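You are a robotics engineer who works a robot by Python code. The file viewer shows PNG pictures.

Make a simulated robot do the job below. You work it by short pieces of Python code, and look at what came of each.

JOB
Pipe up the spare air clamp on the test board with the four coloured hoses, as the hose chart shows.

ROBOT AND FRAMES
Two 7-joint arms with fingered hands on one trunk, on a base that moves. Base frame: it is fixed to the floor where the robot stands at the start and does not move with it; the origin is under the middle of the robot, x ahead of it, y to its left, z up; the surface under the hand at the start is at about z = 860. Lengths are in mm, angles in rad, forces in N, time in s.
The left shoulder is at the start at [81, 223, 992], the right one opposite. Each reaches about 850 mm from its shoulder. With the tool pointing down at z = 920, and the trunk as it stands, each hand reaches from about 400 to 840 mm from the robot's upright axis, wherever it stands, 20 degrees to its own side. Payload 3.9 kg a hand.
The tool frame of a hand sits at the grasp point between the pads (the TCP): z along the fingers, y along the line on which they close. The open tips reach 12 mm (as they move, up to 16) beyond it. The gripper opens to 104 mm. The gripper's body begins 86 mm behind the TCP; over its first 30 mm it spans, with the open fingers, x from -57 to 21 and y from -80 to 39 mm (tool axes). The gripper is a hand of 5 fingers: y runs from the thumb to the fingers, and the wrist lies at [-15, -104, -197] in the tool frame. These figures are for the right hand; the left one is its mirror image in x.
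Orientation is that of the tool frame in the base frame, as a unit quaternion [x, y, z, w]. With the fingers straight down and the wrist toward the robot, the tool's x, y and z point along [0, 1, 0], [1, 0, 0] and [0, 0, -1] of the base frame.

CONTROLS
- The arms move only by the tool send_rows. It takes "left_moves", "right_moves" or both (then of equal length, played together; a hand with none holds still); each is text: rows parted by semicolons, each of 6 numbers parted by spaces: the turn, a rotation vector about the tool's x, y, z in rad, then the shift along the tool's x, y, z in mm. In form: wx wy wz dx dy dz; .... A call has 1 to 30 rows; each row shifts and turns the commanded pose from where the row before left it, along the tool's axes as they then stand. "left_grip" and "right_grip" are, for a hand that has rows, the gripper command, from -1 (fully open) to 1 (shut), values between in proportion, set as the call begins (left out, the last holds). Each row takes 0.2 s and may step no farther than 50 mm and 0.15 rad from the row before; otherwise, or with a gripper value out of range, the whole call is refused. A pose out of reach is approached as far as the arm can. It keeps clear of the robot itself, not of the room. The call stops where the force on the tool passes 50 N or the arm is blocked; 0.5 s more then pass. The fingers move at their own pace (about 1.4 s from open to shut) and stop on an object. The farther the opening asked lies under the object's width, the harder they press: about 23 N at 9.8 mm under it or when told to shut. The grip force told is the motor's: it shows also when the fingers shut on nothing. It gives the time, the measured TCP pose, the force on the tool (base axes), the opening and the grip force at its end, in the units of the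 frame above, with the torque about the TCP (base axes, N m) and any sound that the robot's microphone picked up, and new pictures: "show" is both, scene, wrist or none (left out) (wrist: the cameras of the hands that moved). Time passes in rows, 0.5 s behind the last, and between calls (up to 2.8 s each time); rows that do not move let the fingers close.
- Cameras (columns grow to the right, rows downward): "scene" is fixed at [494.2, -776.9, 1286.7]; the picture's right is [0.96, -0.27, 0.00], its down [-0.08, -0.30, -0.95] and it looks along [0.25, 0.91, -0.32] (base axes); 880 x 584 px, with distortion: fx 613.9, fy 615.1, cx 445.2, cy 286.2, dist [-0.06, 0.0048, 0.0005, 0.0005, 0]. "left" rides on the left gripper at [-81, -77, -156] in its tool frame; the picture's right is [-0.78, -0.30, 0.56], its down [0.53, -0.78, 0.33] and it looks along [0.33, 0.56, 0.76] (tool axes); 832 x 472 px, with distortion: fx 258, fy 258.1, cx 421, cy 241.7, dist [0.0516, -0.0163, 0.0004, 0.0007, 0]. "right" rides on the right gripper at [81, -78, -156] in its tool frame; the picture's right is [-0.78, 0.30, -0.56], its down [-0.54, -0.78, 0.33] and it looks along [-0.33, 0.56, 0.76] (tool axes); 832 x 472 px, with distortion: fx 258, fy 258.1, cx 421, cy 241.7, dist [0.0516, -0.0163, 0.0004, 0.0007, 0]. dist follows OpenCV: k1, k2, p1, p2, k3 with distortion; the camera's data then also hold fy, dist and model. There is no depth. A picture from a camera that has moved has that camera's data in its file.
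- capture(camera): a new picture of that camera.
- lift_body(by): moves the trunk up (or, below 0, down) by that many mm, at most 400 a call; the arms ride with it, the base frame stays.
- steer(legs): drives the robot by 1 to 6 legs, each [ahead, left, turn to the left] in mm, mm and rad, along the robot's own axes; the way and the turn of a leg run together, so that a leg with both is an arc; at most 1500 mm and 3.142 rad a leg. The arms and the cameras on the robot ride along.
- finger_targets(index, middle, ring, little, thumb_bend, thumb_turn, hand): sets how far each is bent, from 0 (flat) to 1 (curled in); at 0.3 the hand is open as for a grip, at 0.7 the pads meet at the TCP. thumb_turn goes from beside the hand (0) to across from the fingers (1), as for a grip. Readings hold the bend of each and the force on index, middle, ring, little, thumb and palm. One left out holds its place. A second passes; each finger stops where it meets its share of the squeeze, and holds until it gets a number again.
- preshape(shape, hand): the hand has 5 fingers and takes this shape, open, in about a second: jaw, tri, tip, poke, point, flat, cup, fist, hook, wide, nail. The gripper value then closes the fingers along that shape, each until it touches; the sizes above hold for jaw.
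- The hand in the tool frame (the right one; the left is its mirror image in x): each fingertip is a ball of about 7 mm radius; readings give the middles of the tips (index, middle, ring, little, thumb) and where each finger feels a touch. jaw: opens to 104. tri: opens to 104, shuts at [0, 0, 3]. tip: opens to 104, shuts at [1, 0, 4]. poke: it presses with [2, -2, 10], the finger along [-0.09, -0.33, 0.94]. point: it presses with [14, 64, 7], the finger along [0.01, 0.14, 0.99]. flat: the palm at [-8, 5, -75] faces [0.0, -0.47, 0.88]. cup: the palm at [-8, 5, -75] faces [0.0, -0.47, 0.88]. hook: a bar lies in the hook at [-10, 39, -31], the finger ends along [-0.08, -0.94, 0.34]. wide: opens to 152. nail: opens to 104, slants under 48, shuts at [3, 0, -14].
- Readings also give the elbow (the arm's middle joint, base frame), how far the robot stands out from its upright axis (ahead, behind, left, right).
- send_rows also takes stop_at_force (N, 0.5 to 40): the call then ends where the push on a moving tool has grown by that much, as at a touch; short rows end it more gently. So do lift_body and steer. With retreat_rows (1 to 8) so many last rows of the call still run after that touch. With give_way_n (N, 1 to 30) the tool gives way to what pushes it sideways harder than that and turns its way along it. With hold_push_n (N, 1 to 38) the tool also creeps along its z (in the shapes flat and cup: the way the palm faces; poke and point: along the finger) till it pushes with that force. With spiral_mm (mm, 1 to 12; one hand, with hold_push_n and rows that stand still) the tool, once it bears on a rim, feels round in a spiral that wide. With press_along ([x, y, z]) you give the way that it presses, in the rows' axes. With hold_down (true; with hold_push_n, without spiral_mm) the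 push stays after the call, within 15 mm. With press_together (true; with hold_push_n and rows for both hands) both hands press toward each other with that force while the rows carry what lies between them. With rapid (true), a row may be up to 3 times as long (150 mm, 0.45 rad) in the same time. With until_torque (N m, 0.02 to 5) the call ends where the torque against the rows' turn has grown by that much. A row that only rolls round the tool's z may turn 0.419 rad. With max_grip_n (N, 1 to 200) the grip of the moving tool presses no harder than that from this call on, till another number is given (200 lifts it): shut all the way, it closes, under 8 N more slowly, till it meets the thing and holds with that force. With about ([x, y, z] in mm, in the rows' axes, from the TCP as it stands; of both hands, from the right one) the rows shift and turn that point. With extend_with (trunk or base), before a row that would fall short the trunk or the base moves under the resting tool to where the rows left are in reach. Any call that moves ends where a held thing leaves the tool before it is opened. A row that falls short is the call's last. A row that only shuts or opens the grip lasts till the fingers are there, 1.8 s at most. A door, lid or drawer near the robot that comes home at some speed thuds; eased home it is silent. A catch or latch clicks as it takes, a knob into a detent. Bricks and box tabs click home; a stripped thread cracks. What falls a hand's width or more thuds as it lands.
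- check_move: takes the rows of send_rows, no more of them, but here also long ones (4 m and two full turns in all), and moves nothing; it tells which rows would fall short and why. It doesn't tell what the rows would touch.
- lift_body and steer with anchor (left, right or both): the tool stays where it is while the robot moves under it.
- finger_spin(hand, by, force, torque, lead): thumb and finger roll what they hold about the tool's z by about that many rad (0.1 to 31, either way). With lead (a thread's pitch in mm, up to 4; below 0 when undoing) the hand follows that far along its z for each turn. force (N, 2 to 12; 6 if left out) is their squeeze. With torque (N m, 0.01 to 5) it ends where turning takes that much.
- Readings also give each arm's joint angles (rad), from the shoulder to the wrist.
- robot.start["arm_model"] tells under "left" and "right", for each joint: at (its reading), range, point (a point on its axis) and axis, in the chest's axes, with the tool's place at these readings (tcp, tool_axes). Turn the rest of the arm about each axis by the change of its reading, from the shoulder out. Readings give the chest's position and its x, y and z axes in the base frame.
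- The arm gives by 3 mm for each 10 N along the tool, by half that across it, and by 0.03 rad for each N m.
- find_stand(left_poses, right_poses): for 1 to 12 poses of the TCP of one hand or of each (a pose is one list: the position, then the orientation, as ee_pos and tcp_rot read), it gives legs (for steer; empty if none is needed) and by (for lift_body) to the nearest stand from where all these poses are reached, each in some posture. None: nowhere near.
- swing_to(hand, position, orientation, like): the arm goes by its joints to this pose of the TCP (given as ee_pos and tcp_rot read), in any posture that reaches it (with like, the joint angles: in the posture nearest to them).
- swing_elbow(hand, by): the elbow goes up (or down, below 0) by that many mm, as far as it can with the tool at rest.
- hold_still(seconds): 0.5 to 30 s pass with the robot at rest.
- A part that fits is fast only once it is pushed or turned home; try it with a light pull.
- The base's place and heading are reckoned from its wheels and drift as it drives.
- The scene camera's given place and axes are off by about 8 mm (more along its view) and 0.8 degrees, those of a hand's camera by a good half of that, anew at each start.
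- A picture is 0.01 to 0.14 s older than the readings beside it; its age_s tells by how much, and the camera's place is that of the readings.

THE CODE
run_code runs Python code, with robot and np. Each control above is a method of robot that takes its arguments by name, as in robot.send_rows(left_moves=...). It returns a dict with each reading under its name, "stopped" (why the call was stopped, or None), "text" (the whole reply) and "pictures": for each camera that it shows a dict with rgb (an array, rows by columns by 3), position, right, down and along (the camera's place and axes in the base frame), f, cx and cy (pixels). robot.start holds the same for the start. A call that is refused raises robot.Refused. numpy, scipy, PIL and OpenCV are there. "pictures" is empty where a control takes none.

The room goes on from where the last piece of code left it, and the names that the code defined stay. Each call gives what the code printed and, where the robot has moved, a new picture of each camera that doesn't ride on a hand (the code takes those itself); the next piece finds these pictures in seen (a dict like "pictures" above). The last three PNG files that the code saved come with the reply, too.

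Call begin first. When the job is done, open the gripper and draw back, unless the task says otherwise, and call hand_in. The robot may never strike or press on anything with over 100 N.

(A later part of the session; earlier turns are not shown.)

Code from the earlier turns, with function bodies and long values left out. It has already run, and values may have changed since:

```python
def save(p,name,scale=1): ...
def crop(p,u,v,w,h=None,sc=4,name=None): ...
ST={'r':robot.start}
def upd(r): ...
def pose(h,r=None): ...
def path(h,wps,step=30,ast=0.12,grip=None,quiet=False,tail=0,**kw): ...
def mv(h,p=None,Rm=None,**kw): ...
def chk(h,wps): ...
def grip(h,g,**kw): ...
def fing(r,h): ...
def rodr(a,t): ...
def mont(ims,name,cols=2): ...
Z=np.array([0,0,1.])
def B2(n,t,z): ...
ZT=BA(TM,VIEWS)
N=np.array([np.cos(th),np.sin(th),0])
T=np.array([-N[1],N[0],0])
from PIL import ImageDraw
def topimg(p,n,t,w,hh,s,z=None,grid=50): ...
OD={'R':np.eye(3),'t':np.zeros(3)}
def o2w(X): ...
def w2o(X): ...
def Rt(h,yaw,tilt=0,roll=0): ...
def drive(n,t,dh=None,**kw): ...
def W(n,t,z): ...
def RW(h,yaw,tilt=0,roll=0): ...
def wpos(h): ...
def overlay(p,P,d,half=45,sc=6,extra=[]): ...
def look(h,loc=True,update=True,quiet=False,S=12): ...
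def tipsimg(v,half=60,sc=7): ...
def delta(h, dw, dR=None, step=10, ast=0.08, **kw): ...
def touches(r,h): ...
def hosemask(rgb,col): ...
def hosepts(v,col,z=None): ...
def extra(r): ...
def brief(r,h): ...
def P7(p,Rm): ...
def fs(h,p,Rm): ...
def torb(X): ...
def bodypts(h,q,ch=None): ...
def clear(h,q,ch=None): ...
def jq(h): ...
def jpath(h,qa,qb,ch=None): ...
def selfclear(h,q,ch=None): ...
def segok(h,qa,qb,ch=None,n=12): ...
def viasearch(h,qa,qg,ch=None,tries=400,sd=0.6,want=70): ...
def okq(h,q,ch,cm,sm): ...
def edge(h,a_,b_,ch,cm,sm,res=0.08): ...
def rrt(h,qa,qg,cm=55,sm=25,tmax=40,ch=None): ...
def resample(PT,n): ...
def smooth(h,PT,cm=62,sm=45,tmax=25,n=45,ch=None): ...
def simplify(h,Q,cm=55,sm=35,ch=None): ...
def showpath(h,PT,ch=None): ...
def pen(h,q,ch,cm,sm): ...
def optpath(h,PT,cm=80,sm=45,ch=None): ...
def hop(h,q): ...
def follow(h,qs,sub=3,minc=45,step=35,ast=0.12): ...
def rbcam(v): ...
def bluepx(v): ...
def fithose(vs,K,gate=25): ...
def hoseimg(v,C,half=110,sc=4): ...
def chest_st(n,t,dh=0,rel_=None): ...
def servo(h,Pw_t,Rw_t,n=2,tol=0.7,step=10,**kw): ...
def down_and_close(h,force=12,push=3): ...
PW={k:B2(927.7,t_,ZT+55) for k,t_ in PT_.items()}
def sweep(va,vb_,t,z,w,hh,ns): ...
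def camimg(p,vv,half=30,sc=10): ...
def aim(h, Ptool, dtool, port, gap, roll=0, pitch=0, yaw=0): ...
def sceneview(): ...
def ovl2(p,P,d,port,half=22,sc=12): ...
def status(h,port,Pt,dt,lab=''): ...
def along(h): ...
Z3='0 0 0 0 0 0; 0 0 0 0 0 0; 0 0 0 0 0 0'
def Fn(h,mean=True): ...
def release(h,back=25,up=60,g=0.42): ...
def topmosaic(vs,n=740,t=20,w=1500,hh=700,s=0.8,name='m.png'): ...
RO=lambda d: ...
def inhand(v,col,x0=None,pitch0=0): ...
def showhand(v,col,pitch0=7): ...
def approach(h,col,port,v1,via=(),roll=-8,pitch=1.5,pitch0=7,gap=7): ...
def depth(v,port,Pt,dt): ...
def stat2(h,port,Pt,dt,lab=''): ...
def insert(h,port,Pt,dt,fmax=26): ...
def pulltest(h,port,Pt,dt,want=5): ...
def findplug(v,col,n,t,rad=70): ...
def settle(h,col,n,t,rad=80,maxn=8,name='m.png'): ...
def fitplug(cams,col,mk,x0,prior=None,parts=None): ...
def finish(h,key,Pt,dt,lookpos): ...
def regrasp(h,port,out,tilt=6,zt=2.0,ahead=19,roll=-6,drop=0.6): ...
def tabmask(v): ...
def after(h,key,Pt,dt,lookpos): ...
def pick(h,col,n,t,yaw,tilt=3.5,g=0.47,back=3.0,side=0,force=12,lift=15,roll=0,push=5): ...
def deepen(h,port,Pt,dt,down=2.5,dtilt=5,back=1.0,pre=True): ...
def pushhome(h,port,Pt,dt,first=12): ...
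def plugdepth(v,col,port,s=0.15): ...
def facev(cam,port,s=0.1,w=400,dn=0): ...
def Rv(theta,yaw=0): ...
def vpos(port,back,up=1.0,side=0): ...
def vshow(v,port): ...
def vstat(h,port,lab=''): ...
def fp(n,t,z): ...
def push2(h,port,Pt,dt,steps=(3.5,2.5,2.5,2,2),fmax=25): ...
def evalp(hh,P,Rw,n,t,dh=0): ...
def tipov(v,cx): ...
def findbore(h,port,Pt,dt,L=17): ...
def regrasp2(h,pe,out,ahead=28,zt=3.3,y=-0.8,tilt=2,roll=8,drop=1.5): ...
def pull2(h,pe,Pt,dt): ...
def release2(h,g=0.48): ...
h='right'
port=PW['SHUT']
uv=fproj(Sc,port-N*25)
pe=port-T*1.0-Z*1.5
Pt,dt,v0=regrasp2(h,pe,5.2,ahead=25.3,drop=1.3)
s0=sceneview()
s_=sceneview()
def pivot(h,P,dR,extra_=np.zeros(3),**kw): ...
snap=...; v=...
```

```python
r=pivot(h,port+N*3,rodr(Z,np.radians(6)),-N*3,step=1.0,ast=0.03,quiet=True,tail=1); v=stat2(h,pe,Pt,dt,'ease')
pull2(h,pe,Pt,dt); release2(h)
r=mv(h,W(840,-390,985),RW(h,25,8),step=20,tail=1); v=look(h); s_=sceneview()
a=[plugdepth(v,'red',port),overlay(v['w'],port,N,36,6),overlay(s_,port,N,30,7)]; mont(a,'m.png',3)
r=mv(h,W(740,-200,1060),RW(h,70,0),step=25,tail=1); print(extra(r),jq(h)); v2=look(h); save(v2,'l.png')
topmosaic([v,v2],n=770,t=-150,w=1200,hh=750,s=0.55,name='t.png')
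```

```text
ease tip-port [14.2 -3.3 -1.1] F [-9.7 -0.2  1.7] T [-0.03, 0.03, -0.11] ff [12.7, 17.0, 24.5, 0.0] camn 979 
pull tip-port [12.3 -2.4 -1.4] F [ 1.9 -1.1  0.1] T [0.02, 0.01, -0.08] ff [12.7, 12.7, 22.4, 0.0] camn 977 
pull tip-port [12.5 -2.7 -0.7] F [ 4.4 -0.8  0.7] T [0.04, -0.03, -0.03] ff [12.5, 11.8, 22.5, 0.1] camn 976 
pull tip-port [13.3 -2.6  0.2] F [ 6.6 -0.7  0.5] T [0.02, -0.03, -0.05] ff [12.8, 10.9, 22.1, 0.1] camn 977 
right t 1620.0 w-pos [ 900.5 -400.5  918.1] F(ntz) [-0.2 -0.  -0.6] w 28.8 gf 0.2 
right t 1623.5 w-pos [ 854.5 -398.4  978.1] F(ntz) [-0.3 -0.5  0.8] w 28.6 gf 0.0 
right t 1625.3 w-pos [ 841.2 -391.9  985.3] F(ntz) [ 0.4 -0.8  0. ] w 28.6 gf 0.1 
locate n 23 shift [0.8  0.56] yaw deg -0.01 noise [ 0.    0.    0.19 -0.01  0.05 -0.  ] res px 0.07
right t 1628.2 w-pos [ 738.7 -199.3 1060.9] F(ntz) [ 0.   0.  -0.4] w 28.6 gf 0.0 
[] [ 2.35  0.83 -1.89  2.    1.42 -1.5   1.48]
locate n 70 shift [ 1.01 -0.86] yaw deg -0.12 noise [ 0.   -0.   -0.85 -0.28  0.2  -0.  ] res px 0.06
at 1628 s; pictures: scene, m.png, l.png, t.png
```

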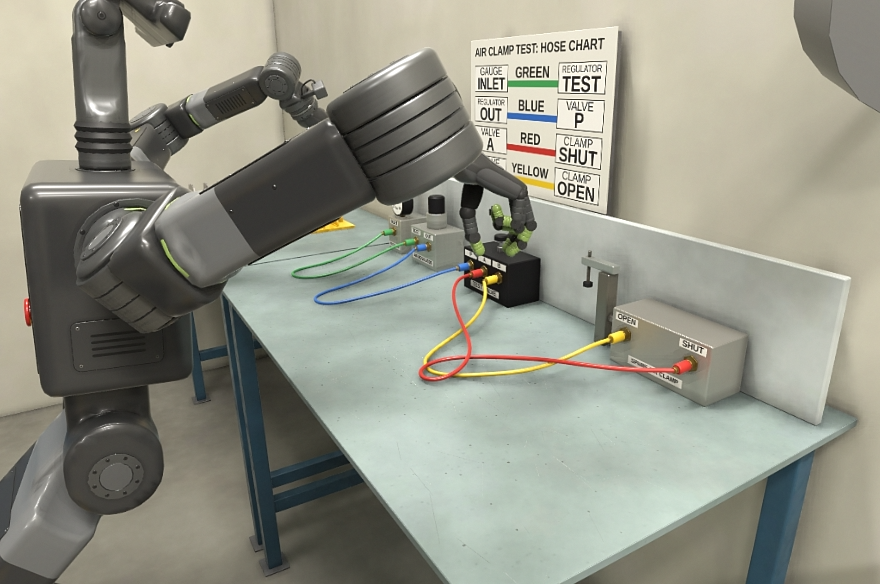

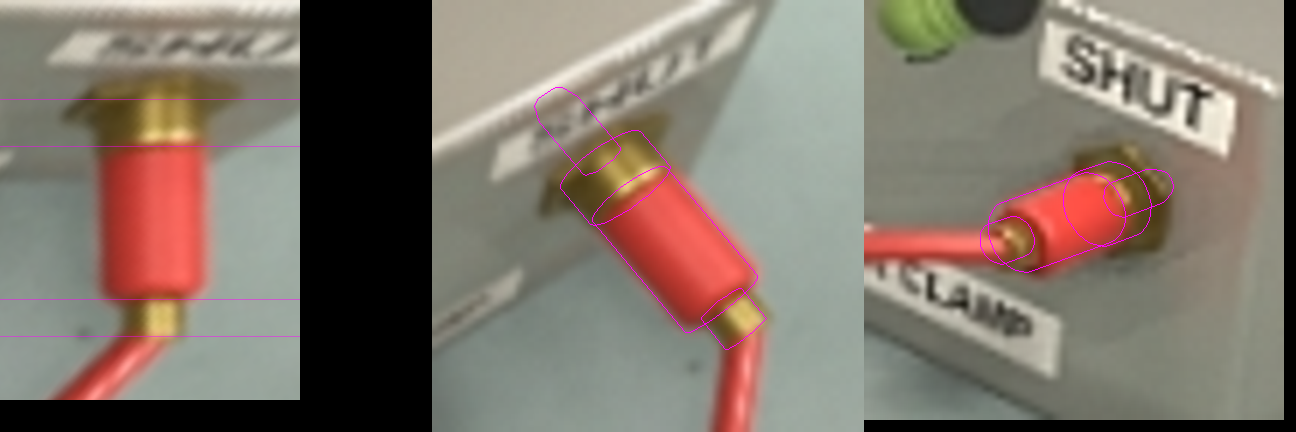

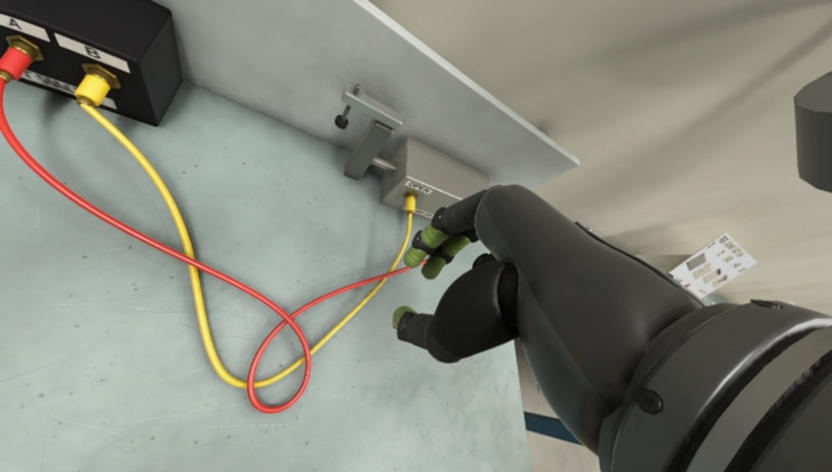

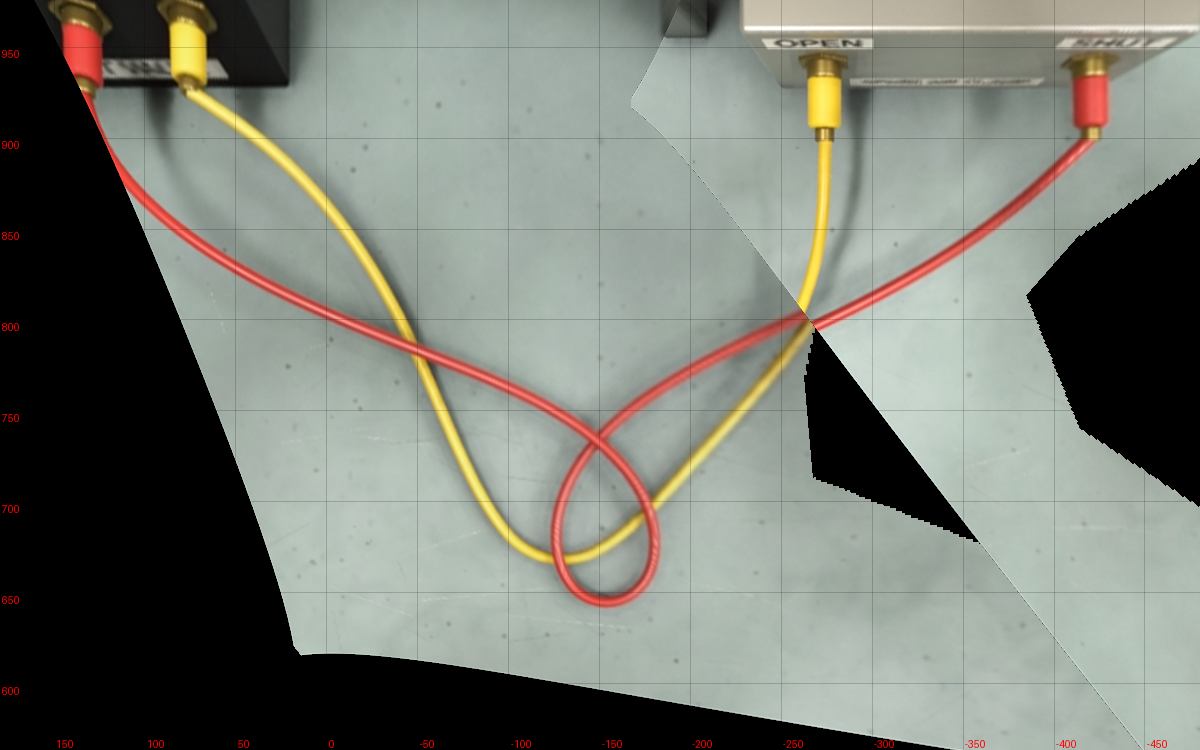

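```python
drive(200,10)
c=chk(h,[(W(680,-178,ZT+110),RW(h,130,0)),(W(672,-178,ZT+50),RW(h,178,0)),(W(672,-178,ZT+8),None),(W(670,-120,ZT+80),None),(W(640,-20,ZT+10),None)])
r=upd(robot.preshape(shape='tip',hand=h))
r=mv(h,W(680,-178,ZT+110),RW(h,130,0),grip=0.55,step=25,tail=1); va=look(h,S=20)
r=mv(h,W(672,-178,ZT+70),RW(h,178,0),step=25,tail=1); print(extra(r),jq(h)); vb=look(h); save(vb,'l.png'); fing(ST['r'],h)
s_=sceneview()
mont([topimg(x,690,-150,440,440,0.35,z=ZT+9,grid=20) for x in (va['w'],vb['w'],s_)],'m.png',3)
```

```text
drive None now (array([199.56,   3.01]), np.float64(0.285283610883881)) t 1630.1
every row is in reach
right fingertips at the last pose, as now bent (base frame): [[606.0, 184.0, 869.0], [624.0, 189.0, 869.0], [647.0, 166.0, 928.0], [657.0, 168.0, 935.0], [627.0, 145.0, 870.0]]
right t 1633.5 w-pos [ 679.4 -178.5  973.5] F(ntz) [-0.5  0.6 -0.4] w 21.6 gf 0.0 
locate n 125 shift [0.8  3.57] yaw deg 0.20 noise [ 0.    0.02 -0.37 -0.53 -0.11  0.01] res px 0.14
right t 1635.7 w-pos [ 673.6 -178.8  932.5] F(ntz) [0.1 0.3 0.2] w 21.6 gf 0.1 
[] [ 1.83  0.96 -1.7   1.69  2.16 -1.13 -0.92]
locate n 100 shift [-2.38 -0.58] yaw deg -0.19 noise [-0.01 -0.    0.91 -0.12 -0.4  -0.01] res px 0.11
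  tips [[0.3, 18.0, 4.1], [-9.3, -3.7, -46.7], [-24.7, -6.6, -54.8], [-36.4, -7.0, -61.4], [-0.2, -19.3, 3.7]] bend [0.61, 0.93, 0.95, 0.96, 0.62, 1.0] ff [0.1, 0.1, 0.0, 0.0, 0.1, 0.0] w 21.6
at 1636 s; pictures: scene, l.png, m.png
```

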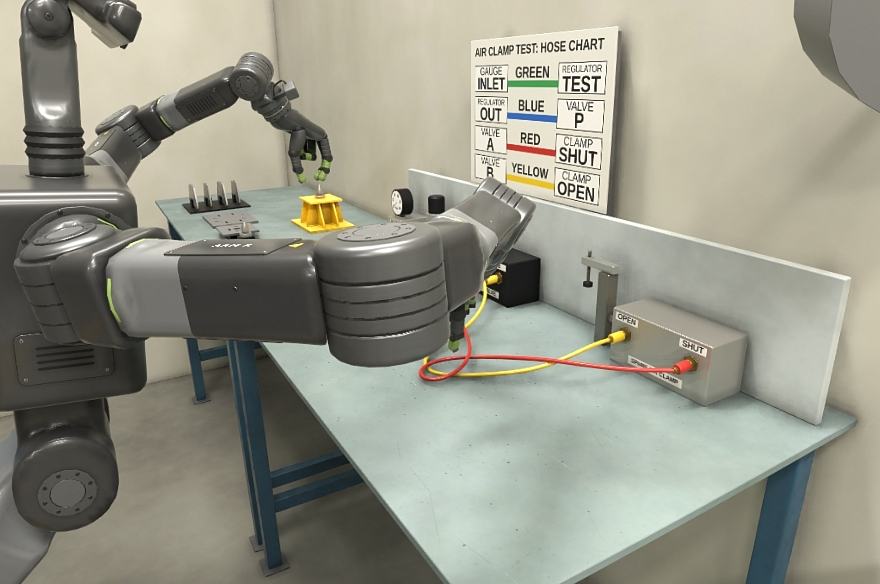

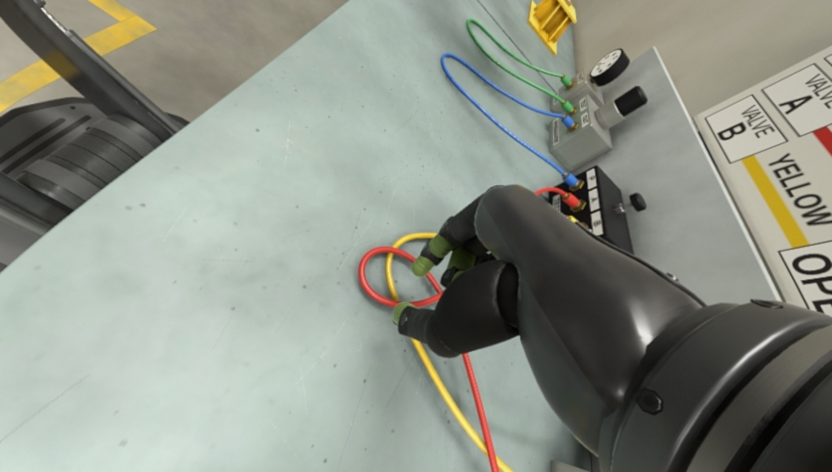

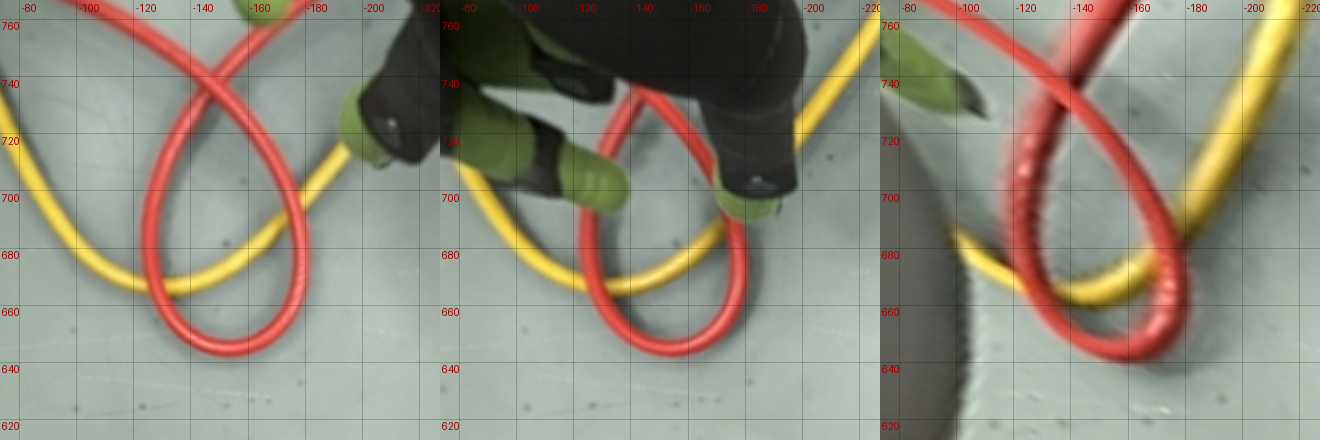

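```python
Rw=Rt(h,165,0); tg=B2(662,-175.5,ZT)
r=mv(h,w2o(tg+Z*35),OD['R'].T@Rw,grip=0.64,step=12,tail=1); v=servo(h,tg+Z*26,Rw)
r=delta(h,-Z*14.5,step=2,stop_at_force=2.5,tail=1); v0=look(h,quiet=True)
r=grip(h,1.0,max_grip_n=7); r=upd(robot.send_rows(**{h+'_moves':Z3})); fing(r,h); touches(r,h)
r=delta(h,Z*25+T*8,step=4,tail=1); v1=look(h,quiet=True)
mont([crop(v0,407,280,100,100,4),crop(v1,407,280,100,100,4),crop(sceneview(),450,350,120,120,3)],'m.png',3)
```

```text
right t 1637.3 w-pos [ 659.7 -175.7  896.2] F(ntz) [-0.3 -0.1 -0.3] w 17.2 gf 0.1 
servo err ntz [-0.3  0.7 -0.8]
right t 1641.2 w-pos [ 662.2 -176.1  873.4] F(ntz) [1.1 0.9 1.2] w 17.0 gf 0.1 
  tips [[1.9, 8.5, 4.2], [-8.7, -3.6, -57.6], [-25.5, -7.4, -64.1], [-35.9, -6.7, -69.4], [1.1, -9.0, 4.3]] bend [0.65, 1.0, 1.0, 1.0, 0.7, 1.0] ff [0.0, 0.2, 0.1, 0.0, 0.0, 0.0] w 0.2
right t 1645.7 w-pos [ 661.7 -168.   899.4] F(ntz) [-0.4  0.5  0. ] w 0.2 gf 7.0
at 1646 s; pictures: scene, m.png
```

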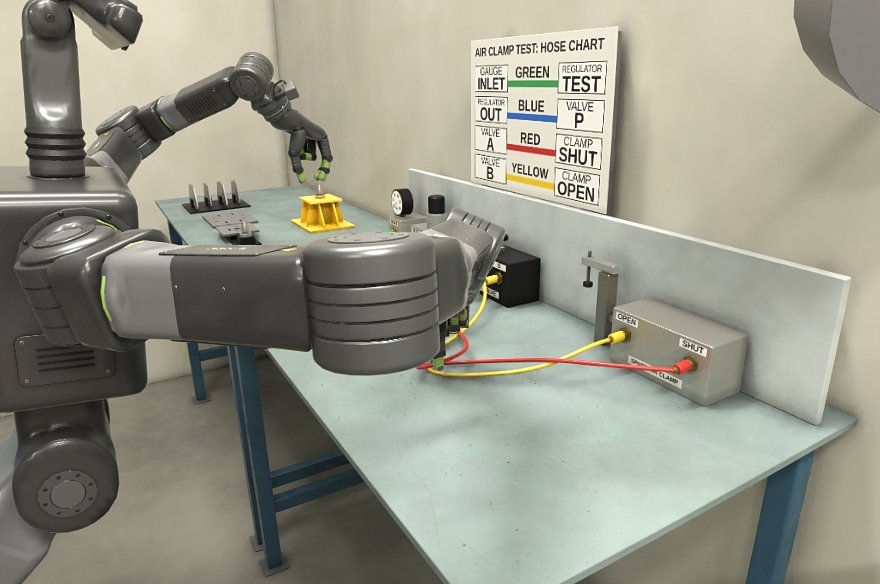

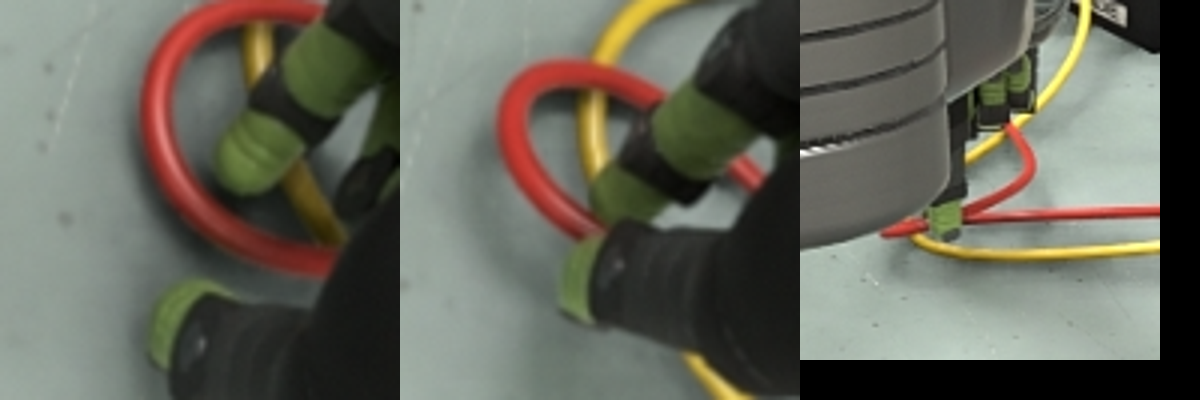

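```python
ims=[]
for P_ in ((660,-145,65),(655,-100,75),(645,-55,60),(630,-10,35)):
    r=mv(h,W(P_[0],P_[1],ZT+P_[2]),step=7,tail=2,quiet=True); f=Fn(h); print(P_,f,extra(r)); v=look(h,quiet=True); ims.append(crop(v,420,300,280,280,2))
    if np.linalg.norm(f)>3 or extra(r): break
mont(ims,'m.png',4)
```

```text
(660, -145, 65) [-0.26 -0.28  0.37] []
(655, -100, 75) [ 0.06 -0.06 -0.31] []
(645, -55, 60) [ 0.98 -1.48 -0.76] []
(630, -10, 35) [ 0.17  0.02 -0.18] []
at 1657 s; pictures: scene
```

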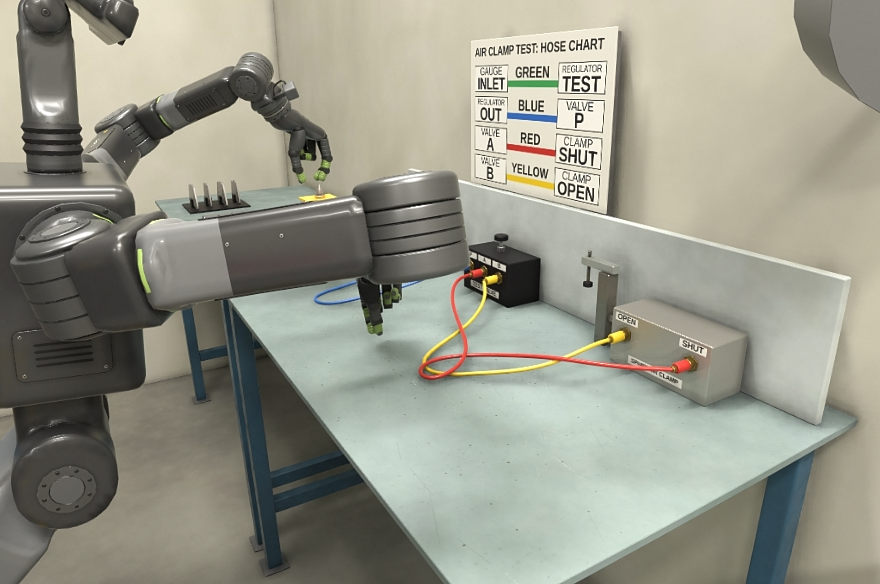

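```python
mont([im.resize((420,420)) for im in ims],'m2.png',4)
```

```text
at 1657 s; pictures: m2.png
```

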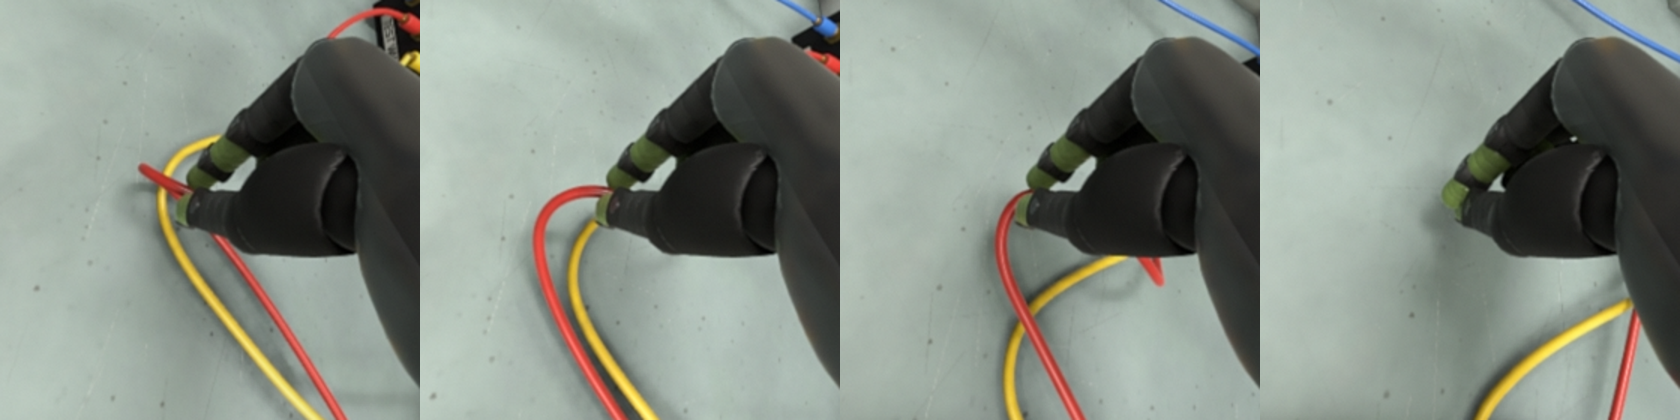

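```python
r=path(h,[(W(650,-40,ZT+130),RW(h,150,0)),(W(720,-150,ZT+190),RW(h,80,5))],grip=0.3,step=25,tail=1); print(extra(r))
drive(256,70)
r=mv(h,W(835,-340,1010),RW(h,28,8),step=25,tail=1); print(extra(r)); vA=look(h,S=20)
r=mv(h,W(740,-280,1120),RW(h,75,10),step=25,tail=1)
h='left'
r=mv(h,W(830,470,1010),RW(h,-30,8),step=25,tail=1); print(extra(r)); vB=look(h,S=20)
r=mv(h,W(800,330,1020),RW(h,-35,8),step=25,tail=1); vC=look(h)
r=mv(h,W(810,160,1020),RW(h,-38,8),step=25,tail=1); print(extra(r)); vD=look(h)
def pd(v,k):
    im=plugdepth(v,None,PW[k],s=0.2).crop((60,60,240,360)); ImageDraw.Draw(im).text((4,285),k,fill=(0,0,0)); return im
mont([pd(vB,'INLET'),pd(vB,'TEST'),pd(vC,'OUT'),pd(vD,'P'),pd(vD,'A'),pd(vD,'B'),pd(vA,'OPEN'),pd(vA,'SHUT')],'m.png',8); save(vC,'l.png'); save(vD,'t.png')
```

```text
right t 1662.3 w-pos [ 720.1 -151.6 1051.9] F(ntz) [-0.   0.3 -0.3] w 37.5 gf 0.0 
[]
drive None now (array([254.09,  74.38]), np.float64(-0.19631481128337816)) t 1663.9
right t 1667.3 w-pos [ 834.6 -341.2 1009.8] F(ntz) [-0.7  0.8  0.1] w 37.5 gf 0.0 
[]
locate n 31 shift [ 1.93 -2.23] yaw deg 0.07 noise [ 0.01 -0.01  0.2  -0.07  0.06  0.  ] res px 0.09
right t 1669.5 w-pos [ 739.9 -280.7 1120.6] F(ntz) [-0.2 -0.6 -0.5] w 37.5 gf 0.0 
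left t 1672.3 w-pos [ 829.   469.2 1007.9] F(ntz) [-0.4  0.4 -0.4] w 27.0 gf 0.0 
[]
locate n 13 shift [-1.86  1.47] yaw deg 0.12 noise [-0.01  0.01  0.23  0.02  0.06  0.  ] res px 0.07
left t 1675.1 w-pos [ 799.9  331.  1021.3] F(ntz) [-0.9  0.5  0.3] w 27.0 gf 0.0 
locate n 33 shift [-0.56  0.17] yaw deg -0.15 noise [-0.    0.    0.12  0.02  0.01 -0.01] res px 0.11
left t 1677.5 w-pos [ 809.3  161.2 1020.2] F(ntz) [-0.3  1.1  0. ] w 27.0 gf 0.1 
[]
locate n 33 shift [ 0.33 -0.61] yaw deg 0.19 noise [ 0.   -0.    0.82  0.19  0.34  0.01] res px 0.09
at 1678 s; pictures: scene, m.png, l.png, t.png
```

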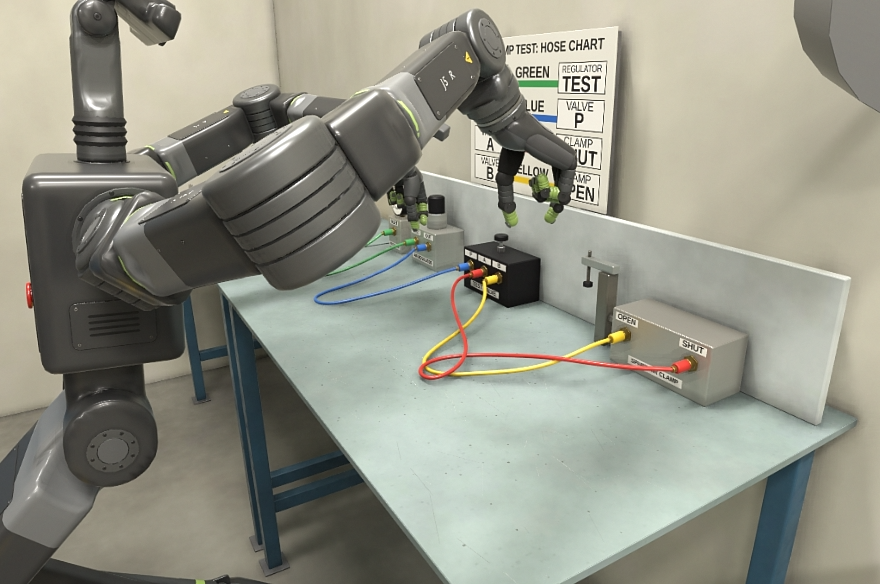

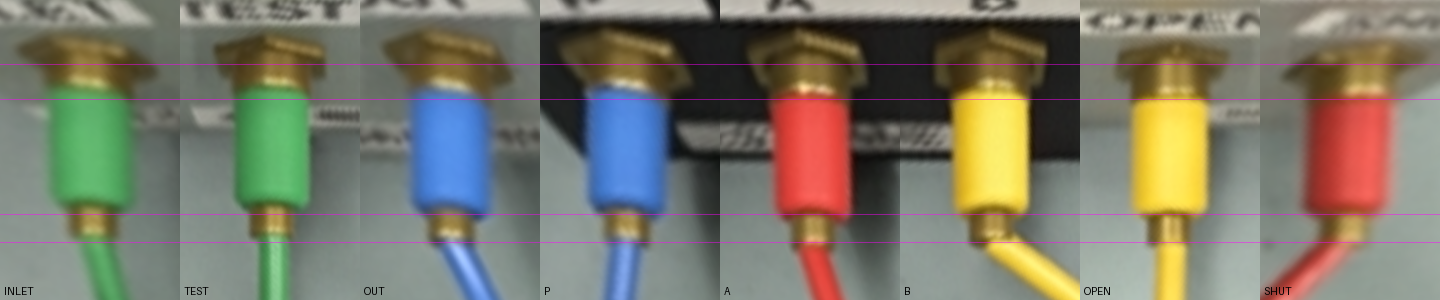

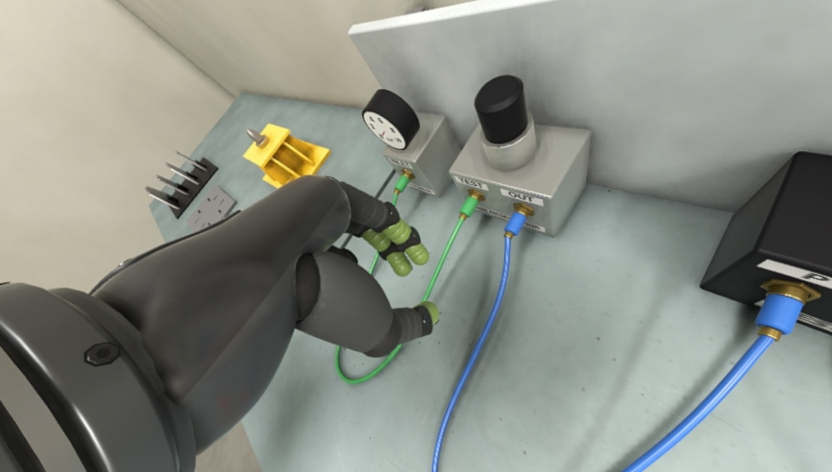

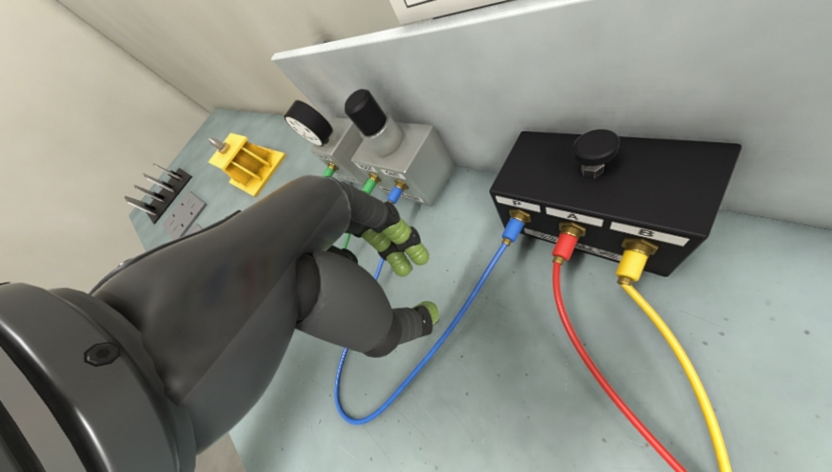

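```python
port=PW['INLET']
r=path(h,[(W(820,420,1020),RW(h,-20,5)),(W(850,509,975),RW(h,-3,3,-6))],step=25,tail=1); print(extra(r)); v=look(h)
pe=port-Z*1.0
Pt,dt,v0=regrasp2(h,pe,-0.5,ahead=21,drop=0.5,roll=6)
r=grip(h,1.0,max_grip_n=14); v=stat2(h,pe,Pt,dt,'grasp'); touches(ST['r'],h)
pull2(h,pe,Pt,dt); release2(h)
r=mv(h,W(835,485,1000),RW(h,-28,8),step=20,tail=1); v=look(h)
mont([crop(v0,425,280,80,80,5),plugdepth(v,None,port)],'m.png',3)
```

```text
left t 1681.7 w-pos [851.2 509.6 974.7] F(ntz) [-0.3 -0.7 -0.8] w 27.0 gf 0.1 
[]
locate n 13 shift [-0.04 -1.12] yaw deg -0.01 noise [-0.   -0.01 -0.01  0.01  0.03 -0.  ] res px 0.07
left t 1683.8 w-pos [901.2 510.1 950.6] F(ntz) [-0.2  0.5 -0.3] w 28.5 gf 0.1 
[]
locate: too few 2
locate: too few 2
servo err ntz [-0.3 -0.7  0.8]
locate: too few 2
locate: too few 2
locate: too few 2
servo err ntz [ 0.8 -0.1 -0.9]
[-0.14 -0.12 -0.16]
locate: too few 2
grasp tip-port [12.3  0.1  0.4] F [-0.8 -0.1  0.3] T [0.01, 0.01, 0.02] ff [5.5, 4.4, 10.0, 0.0] camn 981 
   left_touch [[-8.8, 7.6, 3.8], [7.1, 7.9, 3.9], None, None, [0.2, -7.5, 4.5]]
locate: too few 2
pull tip-port [11.9 -1.7 -0.4] F [2.7 0.1 0.8] T [0.02, -0.04, 0.02] ff [6.7, 4.9, 11.8, 0.1] camn 980 
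locate: too few 2
pull tip-port [10.4 -1.8  0.4] F [4.6 0.4 0.2] T [0.02, -0.02, 0.05] ff [7.2, 5.1, 11.0, 0.0] camn 979 
left t 1695.0 w-pos [903.6 510.7 920.1] F(ntz) [-0.4  0.1  0.7] w 27.5 gf 0.0 
left t 1698.7 w-pos [857.8 511.2 979.2] F(ntz) [0.4 0.2 0.2] w 27.4 gf 0.1 
left t 1700.4 w-pos [ 835.3  484.7 1000.1] F(ntz) [ 0.7  1.  -0.3] w 27.4 gf 0.0 
locate n 9 shift [-1.03  2.57] yaw deg -0.05 noise [-0.01  0.01  0.22  0.06  0.15 -0.  ] res px 0.08
at 1701 s; pictures: scene, m.png
```

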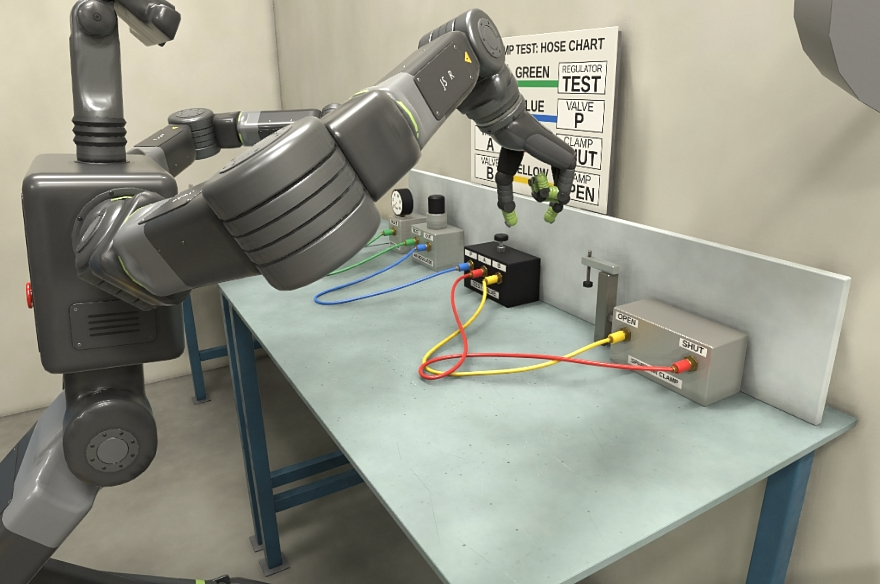

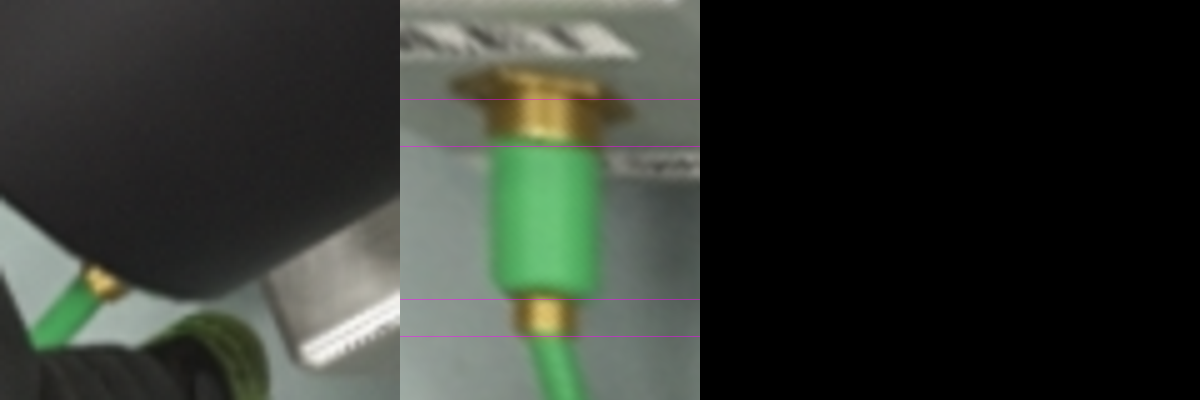

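```python
r=mv('left',W(720,370,1130),RW('left',-75,5),step=30,tail=1); print(extra(r))
r=mv('right',W(720,-200,1150),RW('right',80,10),step=30,tail=1); print(extra(r))
for hh in ('left','right'):
    upd(robot.preshape(shape='jaw',hand=hh)); r=grip(hh,-1.0); print(hh,r[hh+'_gripper_width'])
drive(40,70)
r=upd(robot.hold_still(seconds=3)); print(extra(r),wpos('left'),wpos('right'))
s_=sceneview(); crop(s_,530,230,500,400,2,'m.png')
```

```text
left t 1702.6 w-pos [ 718.1  370.4 1130.7] F(ntz) [-1.2  0.1 -0.5] w 27.4 gf 0.2 
[]
right t 1703.9 w-pos [ 718.8 -199.4 1149.9] F(ntz) [-0.4  0.4 -0.1] w 37.5 gf 0.1 
[]
left 96.7
right 102.9
drive None now (array([40.77, 67.69]), np.float64(0.49448961367474714)) t 1710.0
[] [ 501.03  367.59 1130.3 ] [ 504.42 -202.72 1151.4 ]
at 1714 s; pictures: scene, m.png
```

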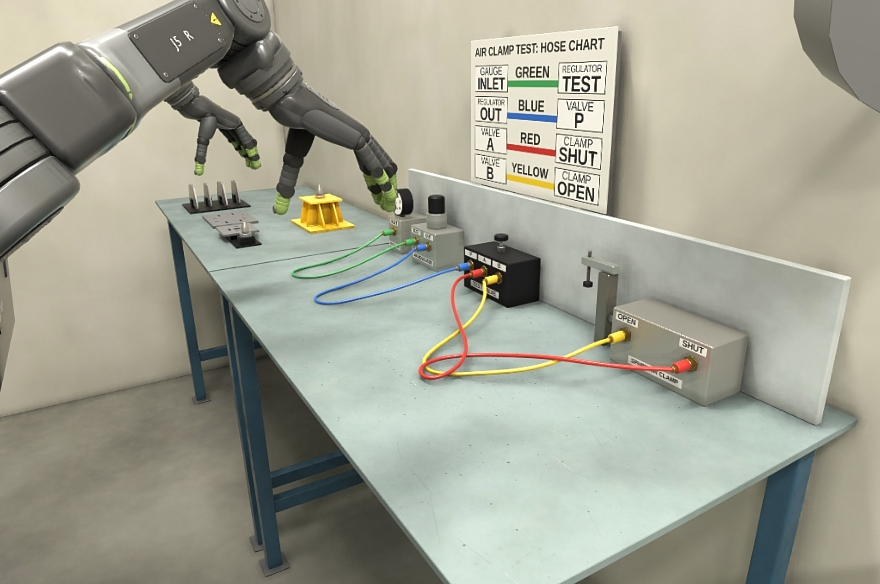

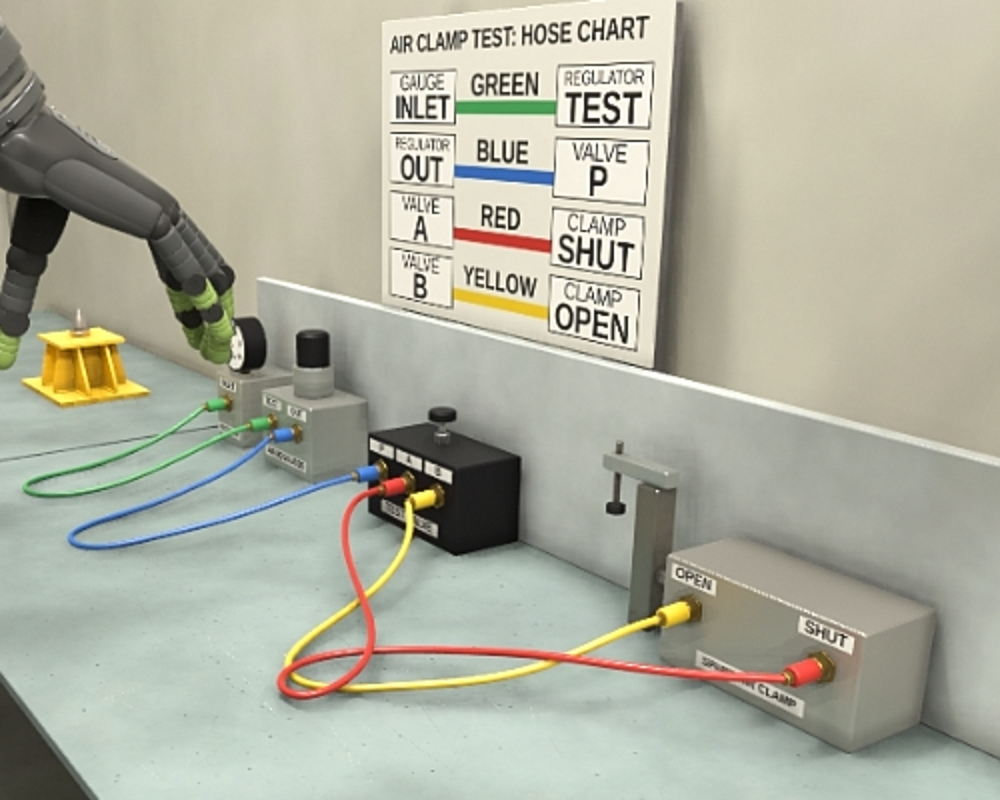

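Request:
hand_in()

```text
Handed in.
```

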